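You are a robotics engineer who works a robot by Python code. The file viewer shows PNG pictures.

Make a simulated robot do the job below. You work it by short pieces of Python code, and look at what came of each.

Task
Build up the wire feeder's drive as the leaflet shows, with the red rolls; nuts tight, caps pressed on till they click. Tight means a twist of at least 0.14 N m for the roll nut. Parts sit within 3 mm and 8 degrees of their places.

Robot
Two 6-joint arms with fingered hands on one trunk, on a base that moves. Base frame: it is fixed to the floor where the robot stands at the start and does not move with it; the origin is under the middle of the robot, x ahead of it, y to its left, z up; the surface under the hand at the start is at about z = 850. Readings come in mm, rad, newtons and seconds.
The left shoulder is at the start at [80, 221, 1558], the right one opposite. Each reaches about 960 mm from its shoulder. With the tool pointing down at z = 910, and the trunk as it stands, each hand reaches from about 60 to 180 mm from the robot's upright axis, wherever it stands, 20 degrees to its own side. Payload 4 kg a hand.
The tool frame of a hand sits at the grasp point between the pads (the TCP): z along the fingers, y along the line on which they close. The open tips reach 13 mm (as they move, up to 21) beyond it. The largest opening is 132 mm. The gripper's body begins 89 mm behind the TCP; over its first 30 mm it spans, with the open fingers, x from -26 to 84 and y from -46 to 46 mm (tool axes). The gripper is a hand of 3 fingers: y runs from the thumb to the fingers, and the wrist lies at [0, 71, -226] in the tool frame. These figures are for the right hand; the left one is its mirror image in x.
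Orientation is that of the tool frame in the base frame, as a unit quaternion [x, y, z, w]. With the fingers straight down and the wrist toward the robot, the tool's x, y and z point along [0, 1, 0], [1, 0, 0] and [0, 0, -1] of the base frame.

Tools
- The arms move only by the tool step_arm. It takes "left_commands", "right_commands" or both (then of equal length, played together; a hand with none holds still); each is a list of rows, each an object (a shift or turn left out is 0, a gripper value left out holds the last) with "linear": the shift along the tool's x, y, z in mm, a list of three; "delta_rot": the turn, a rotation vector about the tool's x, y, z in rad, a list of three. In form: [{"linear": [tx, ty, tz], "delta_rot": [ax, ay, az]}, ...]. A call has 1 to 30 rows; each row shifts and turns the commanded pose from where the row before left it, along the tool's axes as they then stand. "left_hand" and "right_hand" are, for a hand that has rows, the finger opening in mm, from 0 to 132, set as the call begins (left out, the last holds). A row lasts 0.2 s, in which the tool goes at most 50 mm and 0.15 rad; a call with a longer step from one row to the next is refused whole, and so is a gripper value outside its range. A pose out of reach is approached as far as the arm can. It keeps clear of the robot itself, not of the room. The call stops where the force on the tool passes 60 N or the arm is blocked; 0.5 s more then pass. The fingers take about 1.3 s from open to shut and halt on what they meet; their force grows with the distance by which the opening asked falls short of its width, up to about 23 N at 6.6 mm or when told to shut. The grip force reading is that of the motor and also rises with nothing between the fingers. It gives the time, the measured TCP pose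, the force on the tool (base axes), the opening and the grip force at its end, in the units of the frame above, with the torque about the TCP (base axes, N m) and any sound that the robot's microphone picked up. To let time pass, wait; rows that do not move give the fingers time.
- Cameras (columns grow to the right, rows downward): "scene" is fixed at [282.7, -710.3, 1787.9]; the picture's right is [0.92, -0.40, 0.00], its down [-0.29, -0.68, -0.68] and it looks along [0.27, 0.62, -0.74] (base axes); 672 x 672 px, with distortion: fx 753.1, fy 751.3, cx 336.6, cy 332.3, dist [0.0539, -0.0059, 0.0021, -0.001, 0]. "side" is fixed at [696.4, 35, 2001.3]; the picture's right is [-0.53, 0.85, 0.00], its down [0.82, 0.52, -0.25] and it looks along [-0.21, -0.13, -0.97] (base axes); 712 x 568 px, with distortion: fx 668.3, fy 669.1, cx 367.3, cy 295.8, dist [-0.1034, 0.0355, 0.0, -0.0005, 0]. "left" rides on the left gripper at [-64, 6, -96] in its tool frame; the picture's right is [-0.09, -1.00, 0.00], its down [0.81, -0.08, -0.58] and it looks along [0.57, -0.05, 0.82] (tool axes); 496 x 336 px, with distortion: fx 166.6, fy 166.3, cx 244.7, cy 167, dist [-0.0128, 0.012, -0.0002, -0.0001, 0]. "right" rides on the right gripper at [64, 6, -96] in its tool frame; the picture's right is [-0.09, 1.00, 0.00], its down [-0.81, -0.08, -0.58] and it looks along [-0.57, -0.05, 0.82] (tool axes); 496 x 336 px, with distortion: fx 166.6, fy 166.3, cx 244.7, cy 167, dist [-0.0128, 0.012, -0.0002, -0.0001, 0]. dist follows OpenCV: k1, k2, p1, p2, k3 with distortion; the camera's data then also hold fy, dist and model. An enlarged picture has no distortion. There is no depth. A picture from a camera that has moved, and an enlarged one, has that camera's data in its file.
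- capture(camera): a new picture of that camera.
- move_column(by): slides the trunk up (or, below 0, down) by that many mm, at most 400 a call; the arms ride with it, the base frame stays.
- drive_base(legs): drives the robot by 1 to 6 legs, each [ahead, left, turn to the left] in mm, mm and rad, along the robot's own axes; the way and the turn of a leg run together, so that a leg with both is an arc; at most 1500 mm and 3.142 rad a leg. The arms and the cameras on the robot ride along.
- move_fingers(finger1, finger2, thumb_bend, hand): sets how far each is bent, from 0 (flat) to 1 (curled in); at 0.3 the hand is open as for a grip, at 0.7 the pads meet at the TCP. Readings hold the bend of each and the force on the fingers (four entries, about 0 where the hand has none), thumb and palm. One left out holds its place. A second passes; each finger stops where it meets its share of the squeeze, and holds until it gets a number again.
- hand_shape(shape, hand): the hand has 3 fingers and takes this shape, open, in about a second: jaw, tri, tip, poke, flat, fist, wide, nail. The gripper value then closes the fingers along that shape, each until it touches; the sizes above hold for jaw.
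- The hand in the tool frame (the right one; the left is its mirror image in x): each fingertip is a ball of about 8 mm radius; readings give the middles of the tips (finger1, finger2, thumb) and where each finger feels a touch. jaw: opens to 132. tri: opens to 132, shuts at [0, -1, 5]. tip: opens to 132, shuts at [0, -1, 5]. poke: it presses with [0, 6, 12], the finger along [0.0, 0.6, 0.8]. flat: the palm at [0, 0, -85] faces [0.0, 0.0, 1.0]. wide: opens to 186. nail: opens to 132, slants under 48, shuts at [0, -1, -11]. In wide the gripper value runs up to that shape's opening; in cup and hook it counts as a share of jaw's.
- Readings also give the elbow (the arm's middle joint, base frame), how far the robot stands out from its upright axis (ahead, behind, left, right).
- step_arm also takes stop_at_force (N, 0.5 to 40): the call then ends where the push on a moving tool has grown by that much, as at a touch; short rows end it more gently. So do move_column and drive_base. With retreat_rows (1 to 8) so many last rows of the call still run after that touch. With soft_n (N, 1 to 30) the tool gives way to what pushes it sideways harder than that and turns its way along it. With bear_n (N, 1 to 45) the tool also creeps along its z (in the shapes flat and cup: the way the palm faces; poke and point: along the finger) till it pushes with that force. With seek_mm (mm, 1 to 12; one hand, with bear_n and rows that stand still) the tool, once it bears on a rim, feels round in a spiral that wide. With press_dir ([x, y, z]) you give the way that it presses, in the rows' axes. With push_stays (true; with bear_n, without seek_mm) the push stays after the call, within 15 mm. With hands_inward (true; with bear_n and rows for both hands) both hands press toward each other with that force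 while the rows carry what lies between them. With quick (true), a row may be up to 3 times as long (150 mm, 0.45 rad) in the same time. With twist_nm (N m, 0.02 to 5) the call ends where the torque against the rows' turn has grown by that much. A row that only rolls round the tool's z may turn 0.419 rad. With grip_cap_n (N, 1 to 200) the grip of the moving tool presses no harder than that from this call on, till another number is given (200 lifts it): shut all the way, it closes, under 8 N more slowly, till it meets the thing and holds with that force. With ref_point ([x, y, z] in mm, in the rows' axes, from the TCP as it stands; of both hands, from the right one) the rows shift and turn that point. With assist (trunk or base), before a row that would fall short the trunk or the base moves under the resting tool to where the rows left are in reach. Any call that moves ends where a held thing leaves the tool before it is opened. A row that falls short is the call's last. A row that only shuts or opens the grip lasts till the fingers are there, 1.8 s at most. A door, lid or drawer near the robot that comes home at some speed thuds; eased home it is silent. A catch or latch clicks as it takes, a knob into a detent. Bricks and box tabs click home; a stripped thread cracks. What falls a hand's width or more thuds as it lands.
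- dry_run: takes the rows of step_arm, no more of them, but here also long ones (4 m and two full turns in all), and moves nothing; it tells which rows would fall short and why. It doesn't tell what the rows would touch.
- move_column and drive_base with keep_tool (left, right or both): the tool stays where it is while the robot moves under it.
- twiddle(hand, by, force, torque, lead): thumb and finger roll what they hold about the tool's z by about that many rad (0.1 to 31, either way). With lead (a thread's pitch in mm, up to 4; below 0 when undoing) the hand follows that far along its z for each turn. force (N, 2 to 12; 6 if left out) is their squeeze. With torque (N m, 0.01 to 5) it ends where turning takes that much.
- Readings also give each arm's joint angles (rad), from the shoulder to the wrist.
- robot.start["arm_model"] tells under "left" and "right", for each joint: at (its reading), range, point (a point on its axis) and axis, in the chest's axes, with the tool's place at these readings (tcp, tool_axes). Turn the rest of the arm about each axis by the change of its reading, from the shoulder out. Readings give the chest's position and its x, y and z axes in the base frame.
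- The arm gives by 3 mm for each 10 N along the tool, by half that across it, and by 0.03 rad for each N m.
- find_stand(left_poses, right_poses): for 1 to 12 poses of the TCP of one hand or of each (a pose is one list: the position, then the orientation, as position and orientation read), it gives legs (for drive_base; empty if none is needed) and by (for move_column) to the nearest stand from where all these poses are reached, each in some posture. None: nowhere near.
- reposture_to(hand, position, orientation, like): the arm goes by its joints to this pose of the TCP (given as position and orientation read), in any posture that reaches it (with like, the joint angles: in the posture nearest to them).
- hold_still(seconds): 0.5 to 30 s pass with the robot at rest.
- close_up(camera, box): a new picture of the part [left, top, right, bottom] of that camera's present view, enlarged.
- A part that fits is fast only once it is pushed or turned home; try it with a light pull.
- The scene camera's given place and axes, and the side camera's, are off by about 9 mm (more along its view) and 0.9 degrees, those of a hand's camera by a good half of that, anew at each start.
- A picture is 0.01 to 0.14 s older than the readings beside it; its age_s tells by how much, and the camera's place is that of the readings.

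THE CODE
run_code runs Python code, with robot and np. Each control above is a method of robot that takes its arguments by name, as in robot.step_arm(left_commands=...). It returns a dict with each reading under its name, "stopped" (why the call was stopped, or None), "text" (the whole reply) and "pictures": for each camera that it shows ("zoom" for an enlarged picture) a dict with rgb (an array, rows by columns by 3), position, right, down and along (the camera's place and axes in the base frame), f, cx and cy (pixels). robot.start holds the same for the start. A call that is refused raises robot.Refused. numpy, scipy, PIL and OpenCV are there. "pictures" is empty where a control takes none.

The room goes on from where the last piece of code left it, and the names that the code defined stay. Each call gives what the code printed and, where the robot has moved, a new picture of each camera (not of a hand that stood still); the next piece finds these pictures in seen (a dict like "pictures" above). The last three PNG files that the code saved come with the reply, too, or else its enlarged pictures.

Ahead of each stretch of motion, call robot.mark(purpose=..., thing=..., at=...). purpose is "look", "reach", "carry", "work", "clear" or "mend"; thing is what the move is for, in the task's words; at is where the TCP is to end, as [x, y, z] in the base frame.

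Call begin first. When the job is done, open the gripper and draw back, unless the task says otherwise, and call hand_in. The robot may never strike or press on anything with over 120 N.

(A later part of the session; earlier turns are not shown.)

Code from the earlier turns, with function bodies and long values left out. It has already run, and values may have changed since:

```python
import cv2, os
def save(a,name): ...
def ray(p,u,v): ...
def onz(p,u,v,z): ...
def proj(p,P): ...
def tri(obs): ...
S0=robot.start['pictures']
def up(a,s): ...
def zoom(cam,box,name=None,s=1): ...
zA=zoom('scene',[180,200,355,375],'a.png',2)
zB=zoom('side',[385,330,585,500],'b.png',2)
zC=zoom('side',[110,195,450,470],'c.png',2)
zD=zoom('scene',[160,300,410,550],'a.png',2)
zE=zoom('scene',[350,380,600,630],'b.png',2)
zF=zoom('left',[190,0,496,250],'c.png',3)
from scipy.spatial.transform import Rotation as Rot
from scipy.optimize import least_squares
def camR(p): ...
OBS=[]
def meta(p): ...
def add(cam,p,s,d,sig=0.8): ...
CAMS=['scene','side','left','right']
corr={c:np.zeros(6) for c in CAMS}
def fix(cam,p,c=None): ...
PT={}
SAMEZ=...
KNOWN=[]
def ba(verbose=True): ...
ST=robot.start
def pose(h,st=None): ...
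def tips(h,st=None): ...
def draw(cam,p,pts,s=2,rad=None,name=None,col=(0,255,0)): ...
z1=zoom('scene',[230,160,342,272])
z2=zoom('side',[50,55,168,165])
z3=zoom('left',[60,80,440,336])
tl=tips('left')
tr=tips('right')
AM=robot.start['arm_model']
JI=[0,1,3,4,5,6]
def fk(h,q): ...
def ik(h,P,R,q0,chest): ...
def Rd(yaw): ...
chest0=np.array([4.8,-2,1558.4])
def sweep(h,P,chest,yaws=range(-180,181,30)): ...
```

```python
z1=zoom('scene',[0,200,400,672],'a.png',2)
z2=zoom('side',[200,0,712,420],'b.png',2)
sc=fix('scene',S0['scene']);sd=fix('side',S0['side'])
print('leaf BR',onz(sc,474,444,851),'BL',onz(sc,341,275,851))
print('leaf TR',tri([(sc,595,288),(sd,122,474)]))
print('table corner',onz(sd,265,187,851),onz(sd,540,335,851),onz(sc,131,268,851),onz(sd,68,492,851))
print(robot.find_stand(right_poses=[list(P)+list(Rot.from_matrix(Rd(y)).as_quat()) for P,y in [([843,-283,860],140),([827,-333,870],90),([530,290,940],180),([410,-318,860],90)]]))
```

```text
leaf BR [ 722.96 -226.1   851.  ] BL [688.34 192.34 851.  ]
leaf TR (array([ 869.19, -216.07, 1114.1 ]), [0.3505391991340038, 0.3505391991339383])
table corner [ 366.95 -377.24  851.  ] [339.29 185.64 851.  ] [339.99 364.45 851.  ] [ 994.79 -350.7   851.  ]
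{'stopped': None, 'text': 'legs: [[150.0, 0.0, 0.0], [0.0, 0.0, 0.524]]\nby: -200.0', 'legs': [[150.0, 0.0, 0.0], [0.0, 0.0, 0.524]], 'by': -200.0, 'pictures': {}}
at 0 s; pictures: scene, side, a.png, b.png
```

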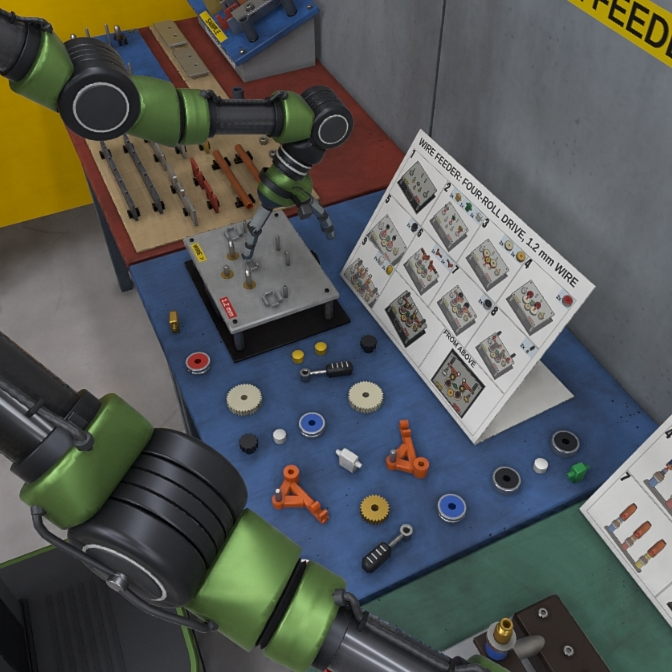

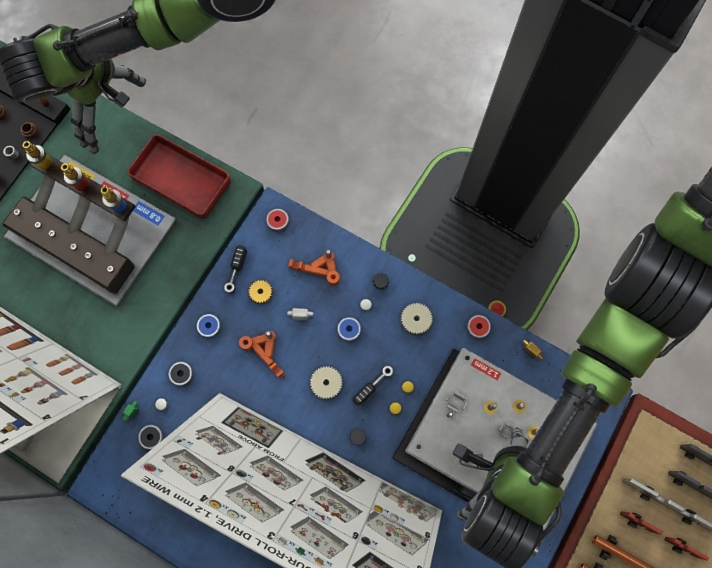

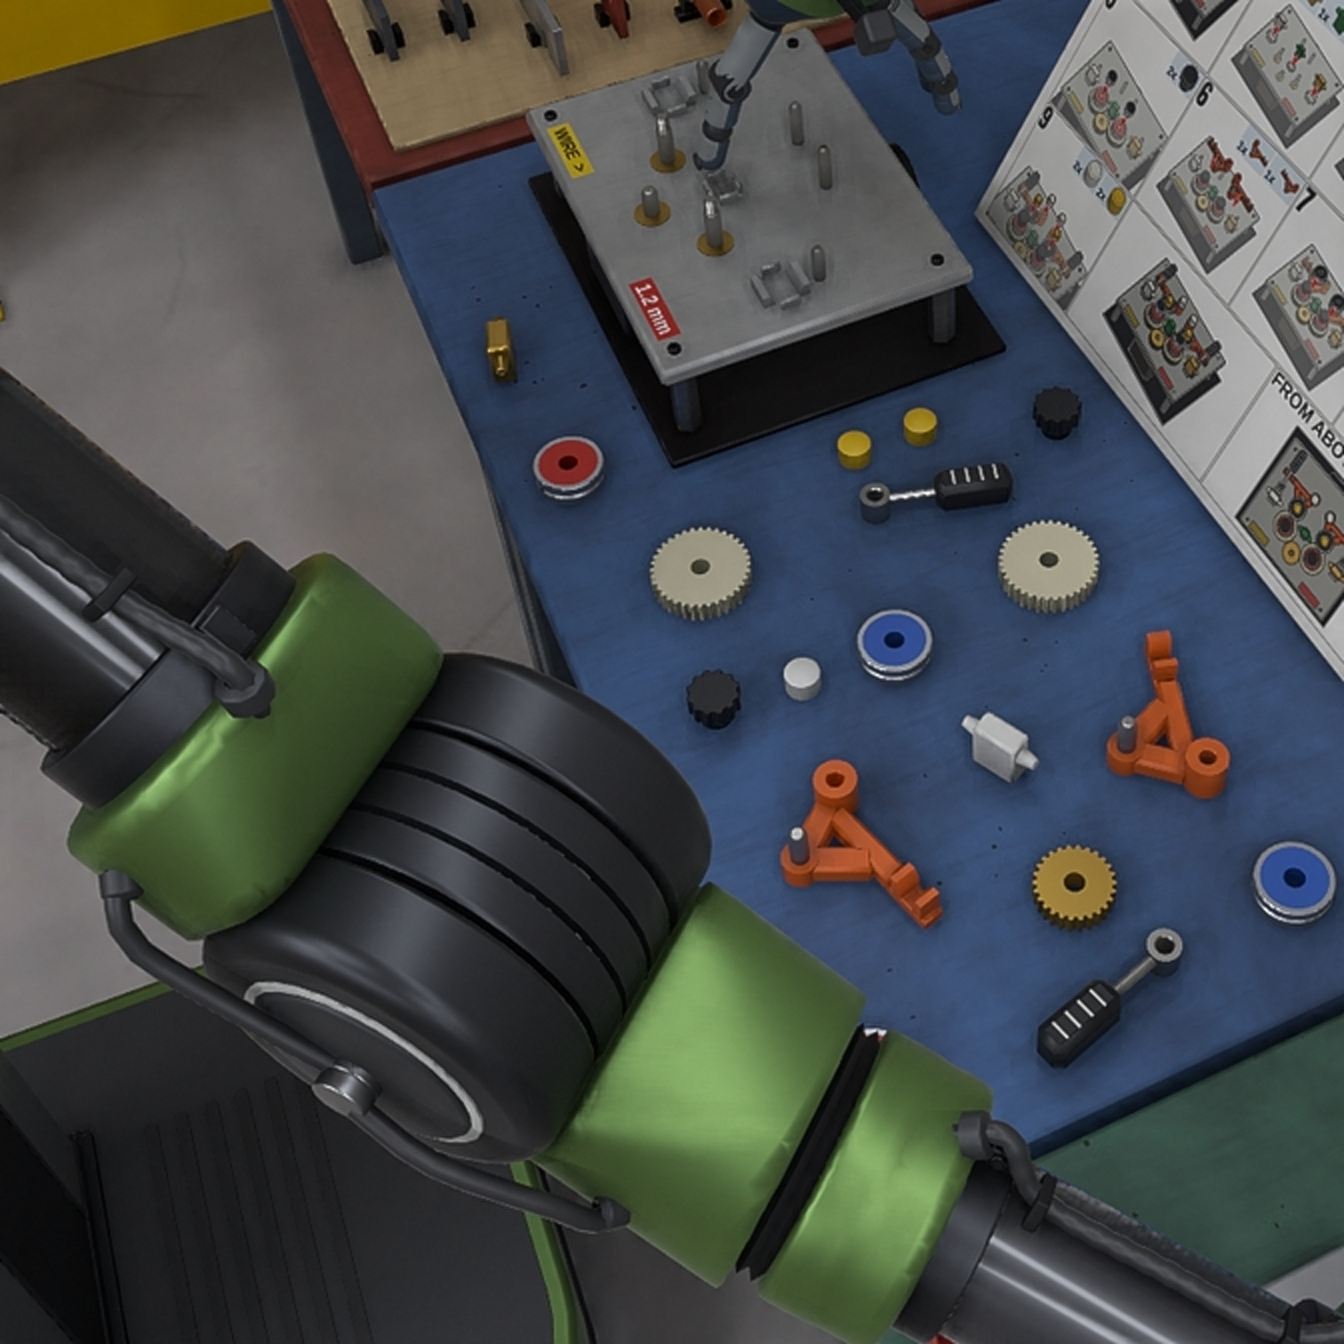

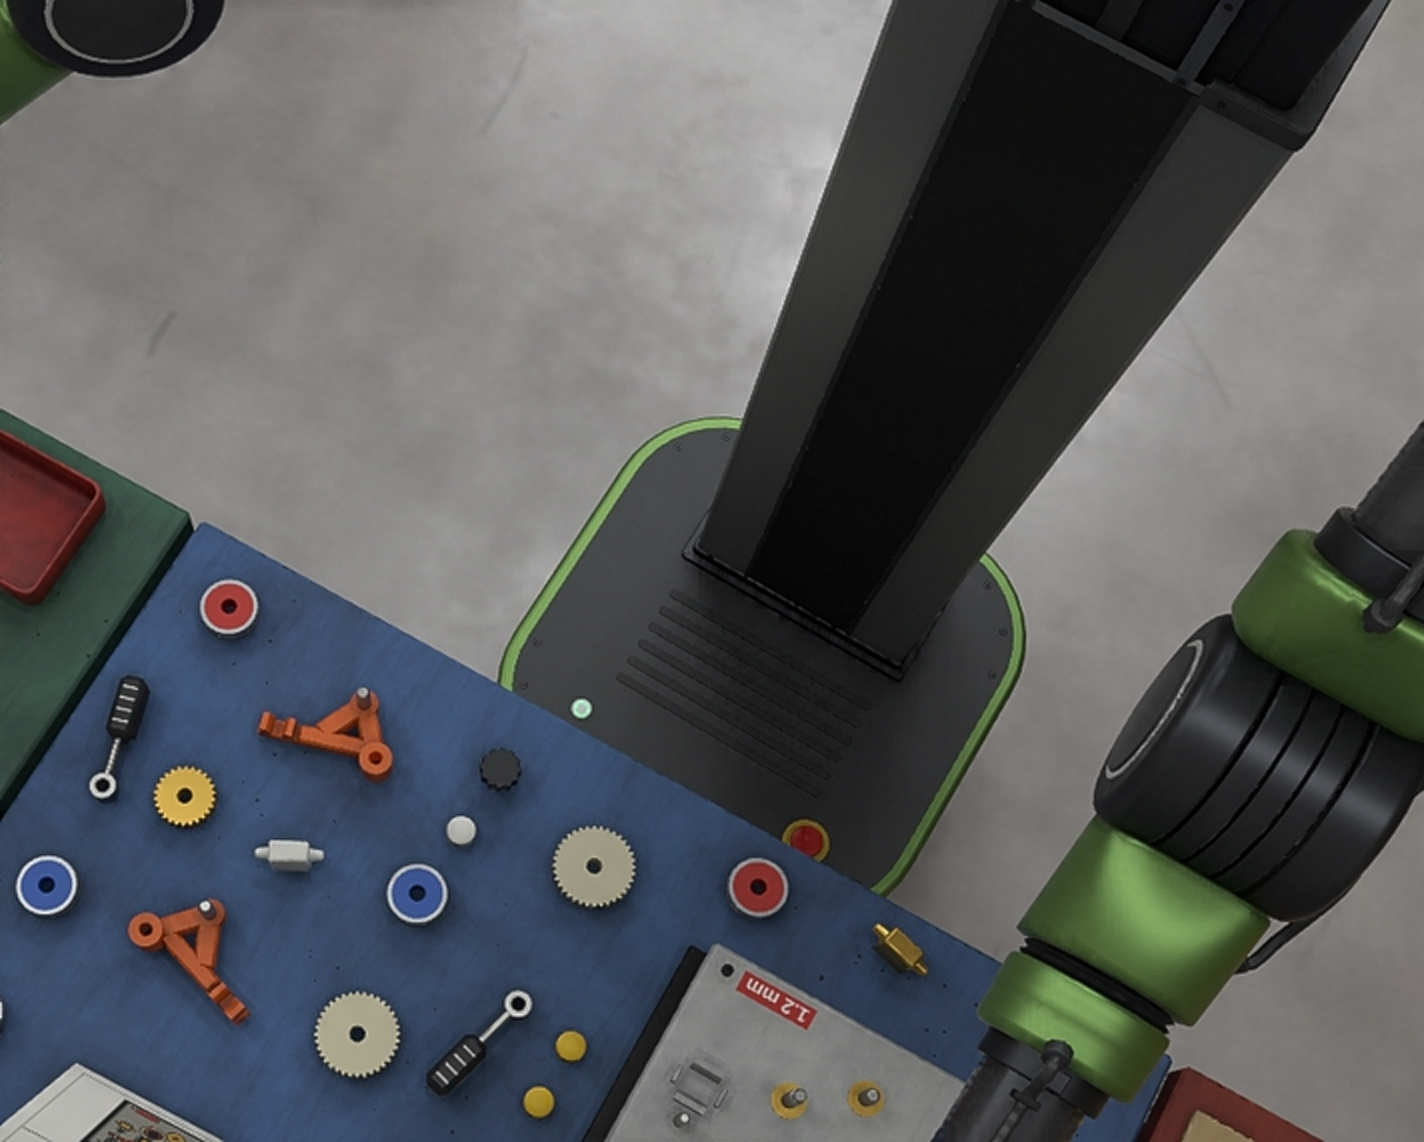

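```python
def ikall(h,P,R,chest):
    # best solution in the start's branch (wrist pitch negative)
    m=AM[h];sh=chest+np.array(m['point'][1]);w=np.array(P)+R@[0,71,-226]
    az=np.arctan2(w[1]-sh[1],w[0]-sh[0]); sg=1 if h=='left' else -1
    best=None
    for q7 in (-2,0,2):
        q0=np.array([sg*az,0.6,0,0.8,0,-1.3,q7])
        q,e,mm,j=ik(h,P,R,q0,chest)
        if e>1: continue
        q=(q+np.pi)%(2*np.pi)-np.pi
        rg=np.array(m['range'])[JI];mg=np.minimum(q[JI]-rg[:,0],rg[:,1]-q[JI])
        if q[5]>0.3 : continue
        if best is None or mg.min()>best[1]: best=(q,mg.min(),JI[mg.argmin()])
    return best
def sweep(h,P,chest,yaws=range(-180,181,30)):
    o=[]
    for y in yaws:
        b=ikall(h,P,Rd(y),chest); o.append('   X   ' if b is None else '%5.2f/%d'%(b[1],b[2]))
    return ' '.join(o)
print(' '*14,' '.join('%7d'%y for y in range(-180,181,30)))
for dx,dz in ((200,0),(200,-70),(260,0),(260,-50)):
  print('dx,dz',dx,dz)
  for h,n,P in [('left','plate',[530,205,950]),('right','plate',[530,205,950]),('right','plateL',[530,300,950]),('right','plateHi',[530,205,1020]),('left','brass',[375,185,875]),('right','brass',[375,185,875]),('right','white',[530,-180,875]),('right','green',[827,-333,875]),('right','blk2',[843,-283,862]),('right','red2',[408,-311,865])]:
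    print('%-14s'%(h+' '+n),sweep(h,P,chest0+[dx,0,dz]))
print(onz(sc,581,510,851))
for uv in [(500,680),(880,892),(1025,640),(640,450)]:
    print(onz(fix('side',z2),uv[0]/2,uv[1]/2,300),onz(fix('side',z2),uv[0]/2,uv[1]/2,200))
print(onz(fix('side',z2),690/2,555/2,250),onz(fix('side',z2),900/2,675/2,250))
```

```text
-180    -150    -120     -90     -60     -30       0      30      60      90     120     150     180
dx,dz 200 0
left plate     -0.03/6  0.49/3  0.52/5  0.17/5 -0.11/5 -0.29/5 -0.35/5 -0.26/5 -0.05/5  0.25/5  0.53/3  0.48/3 -0.03/6
right plate     0.66/5  0.56/6 -0.13/6  0.57/6  0.65/5  0.35/5  0.10/5 -0.07/5 -0.12/5 -0.06/5  0.10/5  0.35/5  0.66/5
right plateL    0.63/0  0.67/0 -0.02/6  0.50/6  0.81/5  0.55/5  0.18/3    X       X       X       X     0.48/5  0.63/0
right plateHi   0.50/5  0.47/6 -0.13/6  0.48/6  0.49/5  0.19/5 -0.08/5 -0.28/5 -0.35/5 -0.27/5 -0.08/5  0.20/5  0.50/5
left brass      0.32/1  0.40/1  0.37/5  0.17/5  0.03/5 -0.03/5 -0.02/5  0.07/5  0.24/5  0.46/1  0.37/1  0.29/1  0.32/1
right brass     0.35/0  0.38/0  0.36/6  0.25/6  0.65/0  0.63/5  0.33/5  0.12/5  0.00/5 -0.01/5  0.09/5  0.30/5  0.35/0
right white     0.22/6  0.58/6  0.74/1  0.48/5  0.18/5 -0.03/5 -0.13/5 -0.10/5  0.04/5  0.28/5  0.61/5  0.71/1  0.22/6
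right green     0.23/6  0.82/3  0.55/3    X       X       X       X       X       X     0.44/3  0.78/3  0.44/6  0.23/6
right blk2      0.08/6  0.71/3  0.35/3    X       X       X       X       X       X       X     0.56/3  0.64/6  0.08/6
right red2      0.48/1  0.57/1  0.32/5  0.10/5 -0.03/5 -0.06/5  0.01/5  0.17/5  0.42/5  0.54/1  0.46/1  0.18/6  0.48/1
dx,dz 200 -70
left plate     -0.04/6  0.28/3  0.34/3  0.01/5 -0.28/5 -0.49/5 -0.56/5 -0.45/5 -0.22/5  0.09/5  0.33/3  0.27/3 -0.04/6
right plate     0.50/5  0.47/6 -0.13/6  0.48/6  0.49/5  0.19/5 -0.08/5 -0.28/5 -0.35/5 -0.27/5 -0.08/5  0.20/5  0.50/5
right plateL    0.55/5  0.59/6 -0.04/6  0.41/6  0.64/5  0.36/5  0.13/5  0.01/5  0.03/5 -0.00/5  0.08/5  0.28/5  0.55/5
right plateHi   0.34/5  0.40/6 -0.14/6  0.41/6  0.34/5  0.05/5 -0.23/5 -0.45/5 -0.54/5 -0.45/5 -0.22/5  0.06/5  0.34/5
left brass      0.23/1  0.33/1  0.23/5  0.01/5 -0.15/5 -0.22/5 -0.20/5 -0.10/5  0.08/5  0.33/5  0.29/1  0.20/1  0.23/1
right brass     0.35/0  0.38/0  0.29/6  0.19/6  0.65/0  0.47/5  0.16/5 -0.09/5 -0.23/5 -0.24/5 -0.11/5  0.12/5  0.35/0
right white     0.16/6  0.48/6  0.54/3  0.33/5  0.02/5 -0.21/5 -0.33/5 -0.30/5 -0.14/5  0.12/5  0.46/5  0.52/3  0.16/6
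right green     0.16/6  0.83/6  0.64/5  0.39/5  0.18/3    X       X       X     0.35/5  0.57/5  0.86/5  0.33/6  0.16/6
right blk2      0.03/6  0.76/6  0.74/5  0.50/5    X       X       X       X     0.25/3  0.59/5  0.86/5  0.48/6  0.03/6
right red2      0.41/1  0.46/3  0.17/5 -0.07/5 -0.22/5 -0.26/5 -0.18/5  0.00/5  0.27/5  0.45/3  0.39/1  0.12/6  0.41/1
dx,dz 260 0
left plate      0.04/6  0.41/3  0.45/3  0.15/5 -0.11/5 -0.28/5 -0.33/5 -0.24/5 -0.04/5  0.25/5  0.44/3  0.40/3  0.04/6
right plate     0.57/0  0.61/0  0.01/6  0.43/6  0.70/5  0.38/5  0.10/5 -0.10/5 -0.18/5 -0.15/5  0.01/5  0.26/5  0.57/0
right plateL    0.52/0  0.55/0  0.12/6  0.36/6  0.75/0  0.54/5  0.31/5  0.22/3    X       X     0.24/5  0.37/5  0.52/0
right plateHi   0.41/5  0.59/6 -0.01/6  0.36/6  0.53/5  0.23/5 -0.06/5 -0.29/5 -0.40/5 -0.35/5 -0.16/5  0.11/5  0.41/5
left brass     -0.51/0 -0.08/0  0.15/5  0.08/5  0.04/5  0.04/5  0.08/5  0.16/5  0.25/5  0.32/5  0.23/0 -1.27/0 -0.51/0
right brass     0.21/0  0.22/0  0.29/0  0.01/6  0.49/0  0.55/0  0.40/5  0.15/5  0.01/5 -0.03/5  0.04/5  0.22/5  0.21/0
right white     0.42/6  0.52/1  0.59/1  0.50/5  0.20/5 -0.00/5 -0.10/5 -0.09/5  0.03/5  0.25/5  0.56/5  0.58/1  0.42/6
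right green     0.25/6  0.97/6  0.72/5  0.46/5  0.35/5    X       X     0.34/3  0.44/5  0.68/5  0.99/5  0.37/6  0.25/6
right blk2      0.09/6  0.88/6  0.83/5  0.57/5    X       X       X       X     0.42/3  0.68/5  0.97/5  0.55/6  0.09/6
right red2      0.25/0  0.34/0  0.18/5  0.04/5 -0.02/5  0.00/5  0.11/5  0.29/5  0.48/1  0.39/1  0.33/1  0.36/1  0.25/0
dx,dz 260 -50
left plate      0.02/6  0.26/3  0.30/3  0.04/5 -0.24/5 -0.42/5 -0.47/5 -0.37/5 -0.16/5  0.14/5  0.29/3  0.25/3  0.02/6
right plate     0.45/5  0.61/0 -0.00/6  0.38/6  0.58/5  0.27/5 -0.02/5 -0.24/5 -0.34/5 -0.30/5 -0.12/5  0.15/5  0.45/5
right plateL    0.51/5  0.55/0  0.09/6  0.31/6  0.70/5  0.42/5  0.16/5 -0.01/5 -0.07/5 -0.06/5  0.03/5  0.24/5  0.51/5
right plateHi   0.30/5  0.52/6 -0.02/6  0.31/6  0.42/5  0.12/5 -0.17/5 -0.41/5 -0.54/5 -0.48/5 -0.27/5  0.00/5  0.30/5
left brass     -0.51/0 -0.07/0  0.04/5 -0.04/5 -0.09/5 -0.09/5 -0.04/5  0.04/5  0.14/5  0.22/5  0.17/5 -1.27/0 -0.51/0
right brass     0.21/0  0.22/0  0.29/0 -0.01/6  0.49/0  0.55/0  0.28/5  0.02/5 -0.15/5 -0.20/5 -0.11/5  0.09/5  0.21/0
right white     0.35/6  0.48/1  0.51/3  0.39/5  0.09/5 -0.13/5 -0.25/5 -0.23/5 -0.10/5  0.13/5  0.45/5  0.51/3  0.35/6
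right green     0.20/6  0.86/6  0.59/5  0.31/5  0.11/5  0.02/5  0.01/5  0.09/5  0.27/5  0.55/5  0.85/5  0.30/6  0.20/6
right blk2      0.05/6  0.77/6  0.69/5  0.41/5  0.21/5  0.13/5  0.12/5  0.15/5  0.29/5  0.53/5  0.83/5  0.47/6  0.05/6
right red2      0.25/0  0.29/5  0.06/5 -0.09/5 -0.15/5 -0.13/5 -0.01/5  0.18/5  0.43/1  0.33/1  0.27/1  0.30/1  0.25/0
[ 803.83 -380.23  851.  ]
[ 185.18 -217.87  300.  ] [ 154.91 -232.81  200.  ]
[171.18 216.59 300.  ] [140.09 227.34 200.  ]
[-141.13  215.76  300.  ] [-190.7   226.47  200.  ]
[-111.2  -227.79  300.  ] [-158.99 -243.32  200.  ]
[ -58.54 -127.78  250.  ] [-60.35 127.58 250.  ]
at 0 s; pictures: none, as the robot has not moved
```

```python
need=[('white',[533,-186,875],-148),('sockL',[523,296,975],2),('sockR',[529,114,975],2),('sockC',[526,205,975],2),('brass',[375,184,875],-12),('green',[827,-333,872],-90),('greenHi',[827,-333,950],-90),('blk2',[843,-283,862],-140),('red2',[410,-318,862],-150),('nut1',[410,-100,870],-60),('g1',[432,-13,862],-60),('levL',[602,298,940],-88),('levR',[608,116,940],-88),('levRhi',[608,116,1000],-88),('eye1',[590,-20,862],-102),('eye2',[505,-335,862],107),('nutL',[504,244,1010],-45),('armA',[448,-174,870],-90)]
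print(' '*16,' '.join('%7s'%n[0] for n in need))
for dx in (200,240,280):
  for dy in (-50,0):
    for dz in (0,25):
        o=[]
        for n,P,y in need:
            b=ikall('right',P,Rd(y),chest0+[dx,dy,dz]); o.append('   X   ' if b is None else '%5.2f/%d'%(b[1],b[2]))
        print('%4d %4d %4d   '%(dx,dy,dz),' '.join(o))
```

```text
white   sockL   sockR   sockC   brass   green greenHi    blk2    red2    nut1      g1    levL    levR  levRhi    eye1    eye2    nutL    armA
 200  -50    0     0.34/6    X    -0.06/5  0.12/5  0.51/5    X     0.39/5  0.71/3  0.49/1  0.64/5  0.76/5  0.48/3  0.82/6  0.72/5  0.90/6  0.72/1  0.52/5  0.63/1
 200  -50   25     0.37/6    X     0.01/5  0.20/5  0.58/5    X     0.47/5  0.47/3  0.52/1  0.69/5  0.82/5    X     0.87/6  0.77/6  0.96/6  0.75/1  0.57/5  0.66/1
 200    0    0     0.67/6  0.24/5 -0.13/5  0.01/5  0.44/5    X     0.37/5  0.64/3  0.59/1  0.51/5  0.68/5  0.74/6  0.80/5  0.66/5  0.96/5  0.74/1  0.43/5  0.53/5
 200    0   25     0.71/1  0.37/3 -0.07/5  0.08/5  0.51/5    X     0.47/5  0.33/3  0.62/1  0.56/5  0.74/5  0.73/3  0.87/5  0.72/5  1.02/5  0.76/1  0.49/5  0.59/5
 240  -50    0     0.26/6    X    -0.04/5  0.11/5  0.55/5  0.54/5  0.31/5  0.95/3  0.44/1  0.62/1  0.83/1  0.66/6  0.75/6  0.66/6  0.84/6  0.62/1  0.53/5  0.53/1
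 240  -50   25     0.29/6    X     0.02/5  0.18/5  0.57/0  0.43/3  0.38/5  0.81/3  0.47/1  0.65/1  0.85/1  0.53/3  0.79/6  0.69/6  0.89/6  0.65/1  0.59/5  0.56/1
 240    0    0     0.58/1  0.21/5 -0.11/5  0.02/5  0.49/5  0.54/3  0.28/5  0.91/3  0.48/5  0.55/1  0.73/1  0.64/6  0.82/6  0.67/5  0.93/1  0.64/1  0.46/5  0.53/1
 240    0   25     0.61/1  0.29/5 -0.05/5  0.08/5  0.56/5    X     0.35/5  0.75/3  0.50/0  0.58/1  0.76/1  0.69/6  0.86/6  0.74/5  0.96/1  0.67/1  0.52/5  0.56/1
 280  -50    0     0.12/6  0.37/5 -0.02/5  0.12/5  0.48/0  0.46/5  0.25/5  0.96/6  0.14/0  0.56/1  0.78/1  0.54/6  0.67/6  0.58/6  0.75/6  0.53/1  0.56/5  0.44/1
 280  -50   25     0.15/6    X     0.04/5  0.18/5  0.48/0  0.54/5  0.31/5  1.02/3  0.14/0  0.58/1  0.79/0  0.61/6  0.71/6  0.62/6  0.80/6  0.56/1  0.61/5  0.47/1
 280    0    0     0.48/1  0.20/5 -0.08/5  0.04/5  0.51/0  0.43/5  0.21/5  1.00/5  0.20/0  0.47/1  0.67/1  0.54/6  0.74/6  0.65/6  0.85/1  0.55/1  0.49/5  0.44/1
 280    0   25     0.51/1  0.28/5 -0.02/5  0.10/5  0.51/0  0.52/5  0.27/5  0.97/3  0.20/0  0.50/1  0.69/1  0.59/6  0.79/6  0.69/6  0.87/1  0.58/1  0.55/5  0.47/1
at 0 s; pictures: none, as the robot has not moved
```

```python
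from scipy.ndimage import gaussian_filter1d, maximum_filter1d
print('torch',tri([(sc,505,624),(sd,107,191)]))
def chest(st=None):
    st=st or ST
    return np.array(st['chest position'],float),np.array(st['chest axes'],float).T
def ikb(h,P,R,q0):
    c,C=chest()
    return ik(h,C.T@(np.array(P)-c),C.T@R,q0,np.zeros(3))
def yaw_of(R):
    # split R into a tilt (rotvec, base axes) and a yaw
    z=R[:,2];ax=np.cross([0,0,-1.],z);s=np.linalg.norm(ax)
    tv=ax/s*np.arctan2(s,-z[2]) if s>1e-9 else np.zeros(3)
    R0=Rot.from_rotvec(-tv).as_matrix()@R
    return np.degrees(np.arctan2(R0[1,1],R0[0,1])),tv
def Rt(yaw,tv): return Rot.from_rotvec(tv).as_matrix()@Rd(yaw)
def tiltx(yaw,deg):
    # tilt about the closing axis; the tool z leans toward tool +x
    return Rd(yaw)[:,1]*np.radians(deg)
def rounded(pts,rad):
    pts=[np.array(p,float) for p in pts]
    pts=[pts[0]]+[p for a,p in zip(pts,pts[1:]) if np.linalg.norm(p-a)>1e-6]
    if len(pts)==1: return np.array([pts[0],pts[0]+1e-6])
    out=[pts[0]]
    for a,b,c in zip(pts,pts[1:],pts[2:]):
        la,lc=np.linalg.norm(b-a),np.linalg.norm(c-b)
        p0=b+(a-b)/la*min(rad,la/2);p2=b+(c-b)/lc*min(rad,lc/2)
        for t in np.linspace(0,1,12): out.append((1-t)**2*p0+2*t*(1-t)*b+t*t*p2)
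    out.append(pts[-1]);return np.array(out)
def plan(h,pts,yaw=None,tv=None,rad=50,d0=0,d1=0,v=44,w=0.13,marg=0.10,endtilt=False,slow=True,verbose=True):
    """TCP path from the present pose through pts; yaw (deg, unwrapped from the present one) and tilt change between d0 mm after the start and d1 mm before the end"""
    P0,R0=pose(h);y0,t0=yaw_of(R0)
    if yaw is None: yaw=y0
    if tv is None: tv=np.zeros(3)
    y0+=360*round((YAW[h]-y0)/360)
    C=rounded([P0]+list(pts),rad);s=np.r_[0,np.cumsum(np.linalg.norm(np.diff(C,axis=0),axis=1))];L=s[-1]
    N=max(12,int(L/15),int(abs(yaw-y0)/5));ss=np.linspace(0,L,N+1)
    PP=np.stack([np.interp(ss,s,C[:,k]) for k in range(3)],1)
    # keep the corners exact enough: fine sampling later
    fr=lambda x:np.clip((x-d0)/max(L-d0-d1,1e-9),0,1)
    c,Cx=chest();sh=c+Cx@np.array(AM[h]['point'][1])
    def ori(x,P,tau):
        f=fr(x);o=P-sh;o[2]=0;o/=np.linalg.norm(o)
        return Rot.from_rotvec(np.cross([0,0,-1.],o)*tau).as_matrix()@Rt(y0+(yaw-y0)*f,t0*(1-f)+np.array(tv)*f)
    q=np.array(ST[h+'_joint angles'],float);tau=np.zeros(N+1)
    for i in range(1,N+1):
        t=0
        for it in range(5):
            q2,e,m,j=ikb(h,PP[i],ori(ss[i],PP[i],t),q)
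            need=(-2.007+marg)-q2[5]
            if need<0.005: break
            t+=need*0.75
        tau[i]=t;q=q2
    if tau.max()>0:
        te=tau[-1]
        tau=np.maximum(gaussian_filter1d(maximum_filter1d(tau,5),1.5,mode='nearest'),tau);tau[0]=0
        if not endtilt:
            ramp=np.clip((L-ss-d1*0.7)/60,0,1);tau*=ramp
        tau*=np.clip(ss/20,0,1)
    M=600;xs=np.linspace(0,L,M+1)
    Pf=np.stack([np.interp(xs,s,C[:,k]) for k in range(3)],1);tf=np.interp(xs,ss,tau)
    Rf=Rot.from_matrix([ori(x,P.copy(),t) for x,P,t in zip(xs,Pf,tf)])
    da=(Rf[:-1].inv()*Rf[1:]).magnitude();dl=np.diff(xs)
    vv=np.full(M,float(v))
    if slow: vv=np.minimum(vv,np.minimum(14+0.6*xs[1:],8+0.6*(L-xs[:-1])))
    cost=np.r_[0,np.cumsum(np.maximum(dl/vv,da/w))];n=max(1,int(np.ceil(cost[-1])))
    idx=np.interp(np.linspace(0,cost[-1],n+1),cost,xs)
    Ps=np.stack([np.interp(idx,s,C[:,k]) for k in range(3)],1)
    Rs=[ori(x,P.copy(),np.interp(x,ss,tau)) for x,P in zip(idx,Ps)];Rs[0]=R0
    rows=[];q=np.array(ST[h+'_joint angles'],float);worst=(9,0,0);emax=0
    for i in range(n):
        rows.append(dict(linear=[float(a) for a in Rs[i].T@(Ps[i+1]-Ps[i])],delta_rot=[float(a) for a in Rot.from_matrix(Rs[i].T@Rs[i+1]).as_rotvec()]))
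        q,e,m,j=ikb(h,Ps[i+1],Rs[i+1],q);emax=max(emax,e)
        if m<worst[0]: worst=(round(m,2),j,i)
    if verbose: print('plan %s: %d rows, L %.0f, tilt max %.0f deg, worst margin %s, ik err %.1f, q end'%(h,n,L,np.degrees(tau.max()),worst,emax),q)
    return dict(rows=rows,yaw=yaw,h=h,Ps=Ps,Rs=Rs,worst=worst,emax=emax)
YAW={'left':0,'right':0}
pl=plan('left',[[590,225,1010],[400,450,1050],[110,620,1050]],yaw=-10,endtilt=True,d0=60)
pr=plan('right',[[400,-630,990],[300,-400,1000],[273,-186,985]],yaw=-148,d0=60)
print(robot.dry_run(left_commands=pl['rows'])['text'])
print(robot.dry_run(right_commands=pr['rows'])['text'])
print(pl['Ps'][:6],[np.degrees(np.linalg.norm(yaw_of(R)[1])).round(0) for R in pl['Rs']])
```

```text
torch (array([ 556.35, -520.92, 1028.91]), [0.6445560324602556, 0.6445560324601425])
plan left: 21 rows, L 690, tilt max 37 deg, worst margin (np.float64(-0.02), 5, 0), ik err 0.0, q end [ 1.31  0.03  0.    1.92 -0.74 -1.84 -1.7 ]
plan right: 26 rows, L 518, tilt max 34 deg, worst margin (np.float64(0.1), 5, 9), ik err 0.0, q end [ 0.02 -0.69  0.    2.27  0.43 -1.01  2.44]
left hand would fall short: row 1, 2, 3, 4, 5, 6, 7, 8, 9, 10, 11, 12, 13, 14, 15, 16, 17, 18, 19, 20, 21 (row 1: joint 5 at its end (1 is at the shoulder); short by 6.0 mm and 0.122 rad; another posture of the arm reaches the last pose; with assist the robot looks for a place from which the rows are in reach)
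left fingertips at the last pose, as now bent (base frame): [[179.0, 598.0, 1043.0], [184.0, 622.0, 1045.0], [35.0, 636.0, 1046.0]]
right hand would fall short: row 15, 16, 17, 18, 19, 20, 21, 22, 23, 24, 25, 26 (row 15: the arm would meet the robot's body; short by 9.0 mm and 0.052 rad; another posture of the arm reaches the last pose; with assist the robot looks for a place from which the rows are in reach)
right fingertips at the last pose, as now bent (base frame): [[214.0, -234.0, 982.0], [201.0, -214.0, 982.0], [334.0, -145.0, 983.0]]
[[599.7  218.5  942.8 ]
 [599.   218.97 947.68]
 [598.29 219.44 952.56]
 [597.59 219.92 957.44]
 [595.92 221.03 968.98]
 [587.51 228.93 997.6 ]] [np.float64(0.0), np.float64(7.0), np.float64(15.0), np.float64(22.0), np.float64(29.0), np.float64(34.0), np.float64(36.0), np.float64(37.0), np.float64(37.0), np.float64(37.0), np.float64(37.0), np.float64(37.0), np.float64(36.0), np.float64(34.0), np.float64(32.0), np.float64(28.0), np.float64(24.0), np.float64(20.0), np.float64(14.0), np.float64(9.0), np.float64(6.0), np.float64(5.0)]
at 0 s; pictures: scene, side
```

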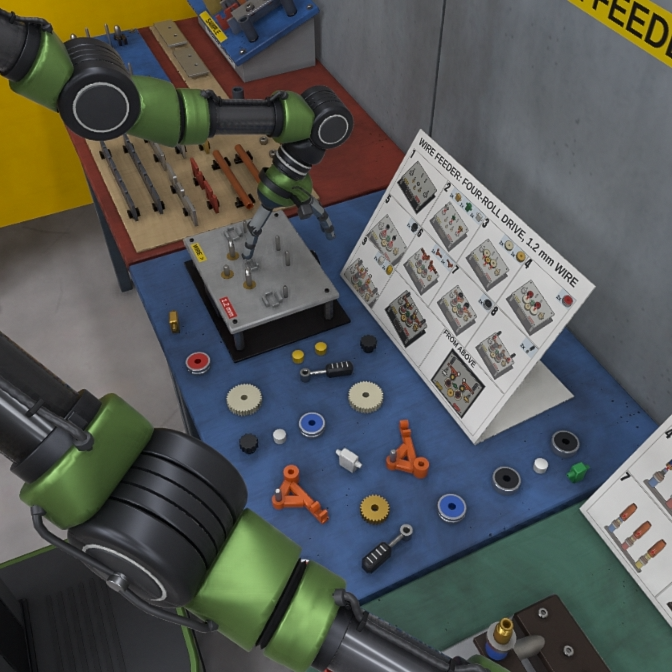

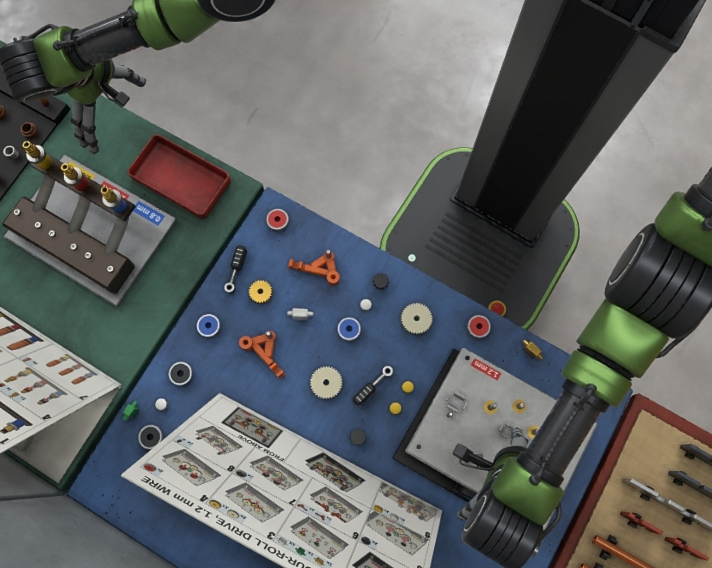

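```python
q=np.array(ST['right_joint angles'])
for i,(P,R) in enumerate(zip(pr['Ps'],pr['Rs'])):
    q,e,m,j=ikb('right',P,R,q)
    if 11<i<18: print(i,P,yaw_of(R)[0].round(),q,fk('right',q)[2][3]+chest()[0],fk('right',q)[2][5]+chest()[0])
def quat(R): return [float(a) for a in Rot.from_matrix(R).as_quat()]
for dx in (160,200,240):
    o=[]
    for n,P,y in need:
        t=robot.find_stand(right_poses=[[P[0]-dx,P[1],P[2]]+quat(Rd(y))])
        o.append('%s:%s'%(n,'ok' if (t['legs']==[] and not t['by']) else (t['legs'],t['by'])))
    print(dx,o)
for rows in ([dict(linear=[0,0,-5])],[dict(linear=[0,0,-15],delta_rot=[-0.14,0,0])],[dict(linear=[0,0,-15],delta_rot=[0.14,0,0])],[dict(linear=[0,0,0],delta_rot=[-0.14,0,0])]):
    print(rows,robot.dry_run(left_commands=rows)['text'])
print(pl['rows'][0])
```

```text
12 [ 320.6  -447.38  997.94] -62.0 [ 0.84 -0.31  0.    2.09  0.2  -1.89  0.23] [  29.07 -163.4  1189.98] [ 257.8  -418.08 1224.91]
13 [ 312.53 -427.37  998.58] -69.0 [ 0.86 -0.36  0.    2.13  0.3  -1.87  0.33] [  17.61 -148.11 1194.47] [ 242.16 -407.14 1224.22]
14 [ 305.82 -407.32  998.71] -75.0 [ 0.87 -0.41  0.    2.15  0.39 -1.86  0.43] [   8.05 -134.6  1199.21] [ 229.15 -397.19 1222.9 ]
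15 [ 300.46 -387.44  998.37] -82.0 [ 0.88 -0.45  0.    2.17  0.47 -1.84  0.53] [  -0.02 -123.3  1203.83] [ 219.03 -388.11 1221.05]
16 [ 296.39 -367.84  997.58] -89.0 [ 0.88 -0.48  0.    2.19  0.55 -1.83  0.65] [  -7.15 -114.74 1207.99] [ 212.13 -379.7  1218.85]
17 [ 293.55 -348.87  996.42] -95.0 [ 0.87 -0.5   0.    2.19  0.62 -1.81  0.77] [ -13.58 -110.12 1211.08] [ 209.4  -372.13 1216.82]
160 ['white:ok', 'sockL:([[150.0, 75.0, 0.0], [0.0, 0.0, 0.262]], 0.0)', 'sockR:([[225.0, 0.0, 0.0]], 0.0)', 'sockC:([[225.0, 0.0, 0.0]], 0.0)', 'brass:([], -100.0)', 'green:([[150.0, -75.0, 0.0]], -100.0)', 'greenHi:([[150.0, -75.0, 0.0]], -100.0)', 'blk2:([[75.0, 0.0, 0.0]], -200.0)', 'red2:([[-75.0, 0.0, 0.0]], 0.0)', 'nut1:ok', 'g1:ok', 'levL:([[75.0, 150.0, 0.0]], 0.0)', 'levR:([], -100.0)', 'levRhi:ok', 'eye1:([], -100.0)', 'eye2:ok', 'nutL:([[0.0, 75.0, 0.0]], 0.0)', 'armA:ok']
200 ['white:ok', 'sockL:([[75.0, 75.0, 0.0], [0.0, 0.0, 0.262]], 0.0)', 'sockR:([[150.0, 0.0, 0.0]], 0.0)', 'sockC:([[150.0, 75.0, 0.0]], 0.0)', 'brass:([], -100.0)', 'green:([[150.0, 0.0, 0.0]], -100.0)', 'greenHi:([[75.0, 0.0, 0.0]], -100.0)', 'blk2:([], -300.0)', 'red2:ok', 'nut1:ok', 'g1:ok', 'levL:([[75.0, 150.0, 0.0]], 0.0)', 'levR:ok', 'levRhi:ok', 'eye1:ok', 'eye2:ok', 'nutL:([[0.0, 75.0, 0.0]], 0.0)', 'armA:ok']
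240 ['white:ok', 'sockL:([[75.0, 150.0, 0.0]], 0.0)', 'sockR:([[150.0, 0.0, 0.0]], 0.0)', 'sockC:([[0.0, 0.0, 0.262]], 0.0)', 'brass:([], -100.0)', 'green:([[75.0, -75.0, 0.0]], -100.0)', 'greenHi:([[150.0, 0.0, 0.0]], 0.0)', 'blk2:([], -200.0)', 'red2:ok', 'nut1:ok', 'g1:ok', 'levL:([[75.0, 75.0, 0.0]], 0.0)', 'levR:ok', 'levRhi:ok', 'eye1:ok', 'eye2:ok', 'nutL:([[75.0, 0.0, 0.0]], 0.0)', 'armA:ok']
[{'linear': [0, 0, -5]}] left hand would fall short: row 1 (row 1: joint 5 at its end (1 is at the shoulder); short by 4.0 mm and 0.0 rad; no clear posture reaches the last pose from here; it does with the base 600.0 mm ahead and 0.0 to the left; it does with the tool turned by [0.192, -0.192, 0.0] rad about the base axes; with assist the robot looks for a place from which the rows are in reach)
left fingertips at the last pose, as now bent (base frame): [[672.0, 209.0, 944.0], [672.0, 233.0, 944.0], [523.0, 221.0, 945.0]]
[{'linear': [0, 0, -15], 'delta_rot': [-0.14, 0, 0]}] left hand would fall short: row 1 (row 1: joint 5 at its end (1 is at the shoulder); short by 15.0 mm and 0.14 rad; no clear posture reaches the last pose from here; it does with the base 318.0 mm ahead and 318.0 to the left; it does with the tool turned by [0.192, -0.192, 0.035] rad about the base axes; with assist the robot looks for a place from which the rows are in reach)
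left fingertips at the last pose, as now bent (base frame): [[672.0, 209.0, 964.0], [672.0, 233.0, 964.0], [525.0, 221.0, 944.0]]
[{'linear': [0, 0, -15], 'delta_rot': [0.14, 0, 0]}] left hand would fall short: row 1 (row 1: the arm is stretched; short by 4.0 mm and 0.052 rad; no clear posture reaches the last pose from here; it does with the base 424.0 mm ahead and 424.0 to the left; it does with the tool turned by [0.367, -0.367, -0.052] rad about the base axes; with assist the robot looks for a place from which the rows are in reach)
left fingertips at the last pose, as now bent (base frame): [[671.0, 209.0, 944.0], [671.0, 233.0, 944.0], [524.0, 221.0, 965.0]]
[{'linear': [0, 0, 0], 'delta_rot': [-0.14, 0, 0]}] left hand would fall short: row 1 (row 1: joint 5 at its end (1 is at the shoulder); short by 1.0 mm and 0.122 rad; another posture of the arm reaches the last pose; with assist the robot looks for a place from which the rows are in reach)
left fingertips at the last pose, as now bent (base frame): [[672.0, 209.0, 949.0], [672.0, 233.0, 949.0], [525.0, 221.0, 929.0]]
{'linear': [0.47882769820720605, -0.6973583261789347, -4.879312735844502], 'delta_rot': [-0.1282456239780184, -0.0004268551988433239, -0.00018199803095946316]}
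at 0 s; pictures: scene, side
```

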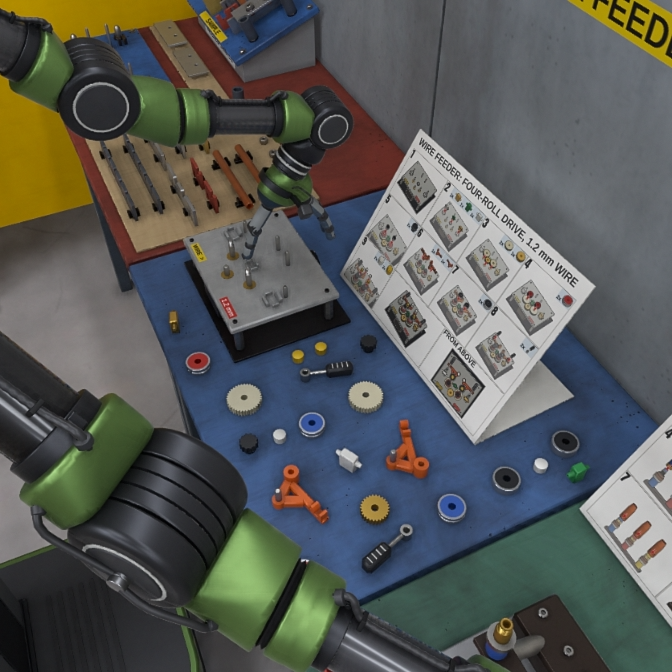

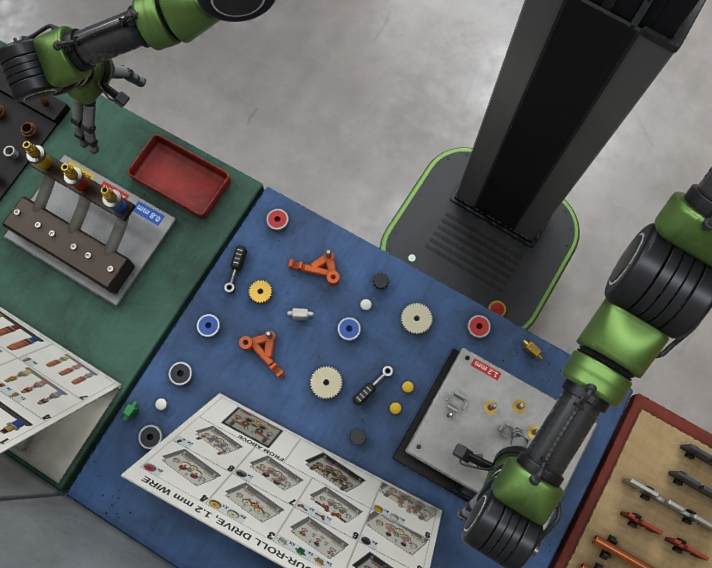

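```python
def rows_between(Ps,Rs):
    return [dict(linear=[float(a) for a in Rs[i].T@(Ps[i+1]-Ps[i])],delta_rot=[float(a) for a in Rot.from_matrix(Rs[i].T@Rs[i+1]).as_rotvec()]) for i in range(len(Ps)-1)]
def fkb(h,q):
    c,C=chest();p,R,pts=fk(h,q);return c+C@p,C@R,[c+C@a for a in pts]
def jpath(h,qs,n):
    qs=np.array(qs,float);t=np.linspace(0,len(qs)-1,n+1)
    Q=np.stack([np.interp(t,np.arange(len(qs)),qs[:,k]) for k in range(7)],1)
    P0,R0=pose(h);p0,r0,_=fkb(h,Q[0])
    Ps=[fkb(h,q)[0]-p0+P0 for q in Q];Rs=[fkb(h,q)[1]@r0.T@R0 for q in Q]
    return Ps,Rs
def probe(P,y):
    b=ikall('right',P,Rd(y),chest0)
    if b is None: return 'X'
    q0=np.array(ST['right_joint angles'],float);q1=b[0]
    qa=q1.copy();qa[1]=0.55;qa[3]=0.9;qa[5]=max(q1[5],-1.7)
    Ps,Rs=jpath('right',[q0,qa,q1],20)
    t=robot.dry_run(right_commands=rows_between(Ps,Rs))['text']
    el=fkb('right',q1)[2][3]
    s='ok' if 'short' not in t.split('\n')[0] else ('BODY' if 'body' in t.split('\n')[0] else t.split('(')[1][:30])
    return '%s(%.2f,%d,%d)'%(s,b[1],el[0],el[1])
for dx in (180,220,260):
    print('dx',dx)
    for n,P,ys in [('red2',[410,-318,862],(-180,-150,-120,-90,-60,30,60,90,120)),('eye2',[505,-335,862],(107,-73)),('white',[533,-186,875],(-148,)),('armA',[448,-174,870],(-150,-120,-90,-60,120)),('pin',[536,-268,862],(-150,-120,-90,-60))]:
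        print('  ',n,[(y,probe([P[0]-dx,P[1],P[2]],y)) for y in ys])
ql=[ST['left_joint angles'],[0.03,0.76,0,0.66,0,-1.97,0],[0.25,0.78,0,0.75,0,-1.93,0],[0.55,0.66,0,0.95,0,-1.9,0],[0.85,0.5,0,1.17,0,-1.87,0],[1.15,0.33,0,1.38,0,-1.85,0],[1.4,0.15,0,1.55,0,-1.85,0]]
Ps,Rs=jpath('left',ql,24)
for P,R in zip(Ps,Rs): print(P,P+R@[0,-75,4],P+R@[-12,74,5])
print(robot.dry_run(left_commands=rows_between(Ps,Rs))['text'])
```

```text
dx 180
   red2 [(-180, 'BODY(0.53,-37,-74)'), (-150, 'BODY(0.61,-8,-87)'), (-120, 'ok(0.36,4,-115)'), (-90, 'ok(0.12,11,-144)'), (-60, 'row 20: joint 5 at its end (-0.02,15,-165)'), (30, 'ok(0.16,-22,-190)'), (60, 'ok(0.42,-52,-195)'), (90, 'ok(0.59,-83,-192)'), (120, 'BODY(0.52,-103,-163)')]
   eye2 [(107, 'ok(0.79,-16,-200)'), (-73, 'ok(0.06,71,-215)')]
   white [(-148, 'ok(0.66,-37,-219)')]
   armA [(-150, 'ok(0.52,-108,-239)'), (-120, 'ok(0.59,-87,-205)'), (-90, 'ok(0.53,-55,-203)'), (-60, 'ok(0.23,-25,-214)'), (120, 'ok(0.54,-32,-301)')]
   pin [(-150, 'ok(0.79,-11,-185)'), (-120, 'ok(0.64,19,-193)'), (-90, 'ok(0.32,50,-208)'), (-60, 'ok(0.08,77,-220)')]
dx 220
   red2 [(-180, 'ok(0.48,5,-31)'), (-150, 'ok(0.55,20,-56)'), (-120, 'ok(0.27,18,-87)'), (-90, 'ok(0.08,12,-116)'), (-60, 'row 20: joint 5 at its end (-0.03,4,-138)'), (30, 'BODY(0.22,-52,-173)'), (60, 'ok(0.48,-83,-180)'), (90, 'ok(0.50,-112,-175)'), (120, 'BODY(0.43,-118,-125)')]
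   eye2 [(107, 'ok(0.69,-50,-188)'), (-73, 'ok(0.03,47,-194)')]
   white [(-148, 'ok(0.63,-72,-219)')]
   armA [(-150, 'ok(0.43,-137,-251)'), (-120, 'ok(0.49,-118,-196)'), (-90, 'ok(0.54,-88,-194)'), (-60, 'ok(0.25,-61,-210)'), (120, 'row 10: the arm would meet the(0.48,-38,-336)')]
   pin [(-150, 'BODY(0.70,-38,-164)'), (-120, 'ok(0.61,-7,-173)'), (-90, 'ok(0.29,20,-191)'), (-60, 'ok(0.06,43,-206)')]
dx 260
   red2 [(-180, 'ok(0.27,84,-11)'), (-150, 'ok(0.35,70,-39)'), (-120, 'ok(0.18,47,-66)'), (-90, 'ok(0.04,26,-90)'), (-60, 'row 20: joint 5 at its end (-0.02,6,-109)'), (30, 'BODY(0.31,-75,-147)'), (60, 'BODY(0.49,-108,-156)'), (90, 'BODY(0.41,-131,-141)'), (120, 'BODY(0.34,-86,-44)')]
   eye2 [(107, 'BODY(0.59,-78,-169)'), (-73, 'ok(0.01,29,-171)')]
   white [(-148, 'ok(0.53,-106,-218)')]
   armA [(-150, 'ok(0.34,-158,-284)'), (-120, 'ok(0.40,-145,-177)'), (-90, 'ok(0.48,-117,-177)'), (-60, 'ok(0.28,-94,-203)'), (120, 'row 9: the arm would meet the (0.38,-21,-376)')]
   pin [(-150, 'BODY(0.61,-57,-136)'), (-120, 'ok(0.57,-28,-147)'), (-90, 'ok(0.27,-5,-169)'), (-60, 'ok(0.05,12,-189)')]
[599.7 218.5 942.8] [524.7  218.51 938.69] [673.71 206.51 937.89]
[616.15 222.5  953.57] [541.35 221.95 946.75] [690.38 211.06 951.34]
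[632.36 226.75 964.81] [557.86 225.64 955.29] [706.71 215.87 965.28]
[648.3  231.23 976.53] [574.21 229.57 964.31] [722.66 220.91 979.68]
[663.97 235.94 988.71] [590.38 233.74 973.81] [738.24 226.17 994.55]
[674.41 268.92 998.11] [601.67 262.73 980.46] [ 748.84  263.22 1006.71]
[ 682.73  303.06 1007.9 ] [611.14 292.98 987.53] [ 756.99  301.42 1019.26]
[ 688.82  338.22 1018.09] [618.69 324.38 995.02] [ 762.59  340.57 1032.18]
[ 692.58  374.24 1028.66] [ 624.21  356.79 1002.92] [ 765.55  380.49 1045.47]
[ 679.34  419.55 1026.91] [613.16 397.26 999.25] [ 751.16  431.1  1045.71]
[ 662.36  463.6  1025.59] [598.77 436.72 996.01] [ 732.62  480.28 1046.35]
[ 641.8   506.05 1024.69] [581.14 474.87 993.23] [ 710.08  527.68 1047.4 ]
[ 617.8   546.6  1024.22] [560.41 511.42 990.89] [ 683.71  572.94 1048.86]
[ 587.24  582.55 1019.81] [533.27 543.62 984.98] [ 650.53  613.42 1046.02]
[ 553.95  615.47 1015.98] [503.66 573.12 979.66] [ 614.29  650.61 1043.75]
[ 518.26  645.14 1012.73] [471.88 599.72 974.95] [ 575.33  684.25 1042.04]
[ 480.49  671.37 1010.1 ] [438.22 623.26 970.86] [ 534.03  714.14 1040.93]
[ 439.48  692.   1005.48] [401.29 641.33 965.28] [ 489.38  738.28 1037.32]
[ 397.43  708.73 1001.49] [363.47 655.85 960.34] [ 443.46  758.21 1034.33]
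[354.73 721.53 998.14] [325.12 666.81 956.06] [ 396.68  773.88 1031.98]
[311.76 730.42 995.45] [286.6  674.21 952.44] [ 349.46  785.29 1030.28]
[273.69 728.64 987.71] [252.05 670.87 944.85] [ 307.92  785.84 1022.37]
[236.67 723.88 980.68] [218.65 664.78 937.98] [ 267.29  783.2  1015.18]
[200.96 716.31 974.37] [186.64 656.09 931.82] [ 227.82  777.5  1008.7 ]
[166.76 706.09 968.79] [156.22 644.99 926.39] [ 189.77  768.93 1002.95]
every row is in reach
left fingertips at the last pose, as now bent (base frame): [[188.0, 772.0, 1002.0], [165.0, 776.0, 1002.0], [155.0, 648.0, 926.0]]
at 0 s; pictures: scene, side
```

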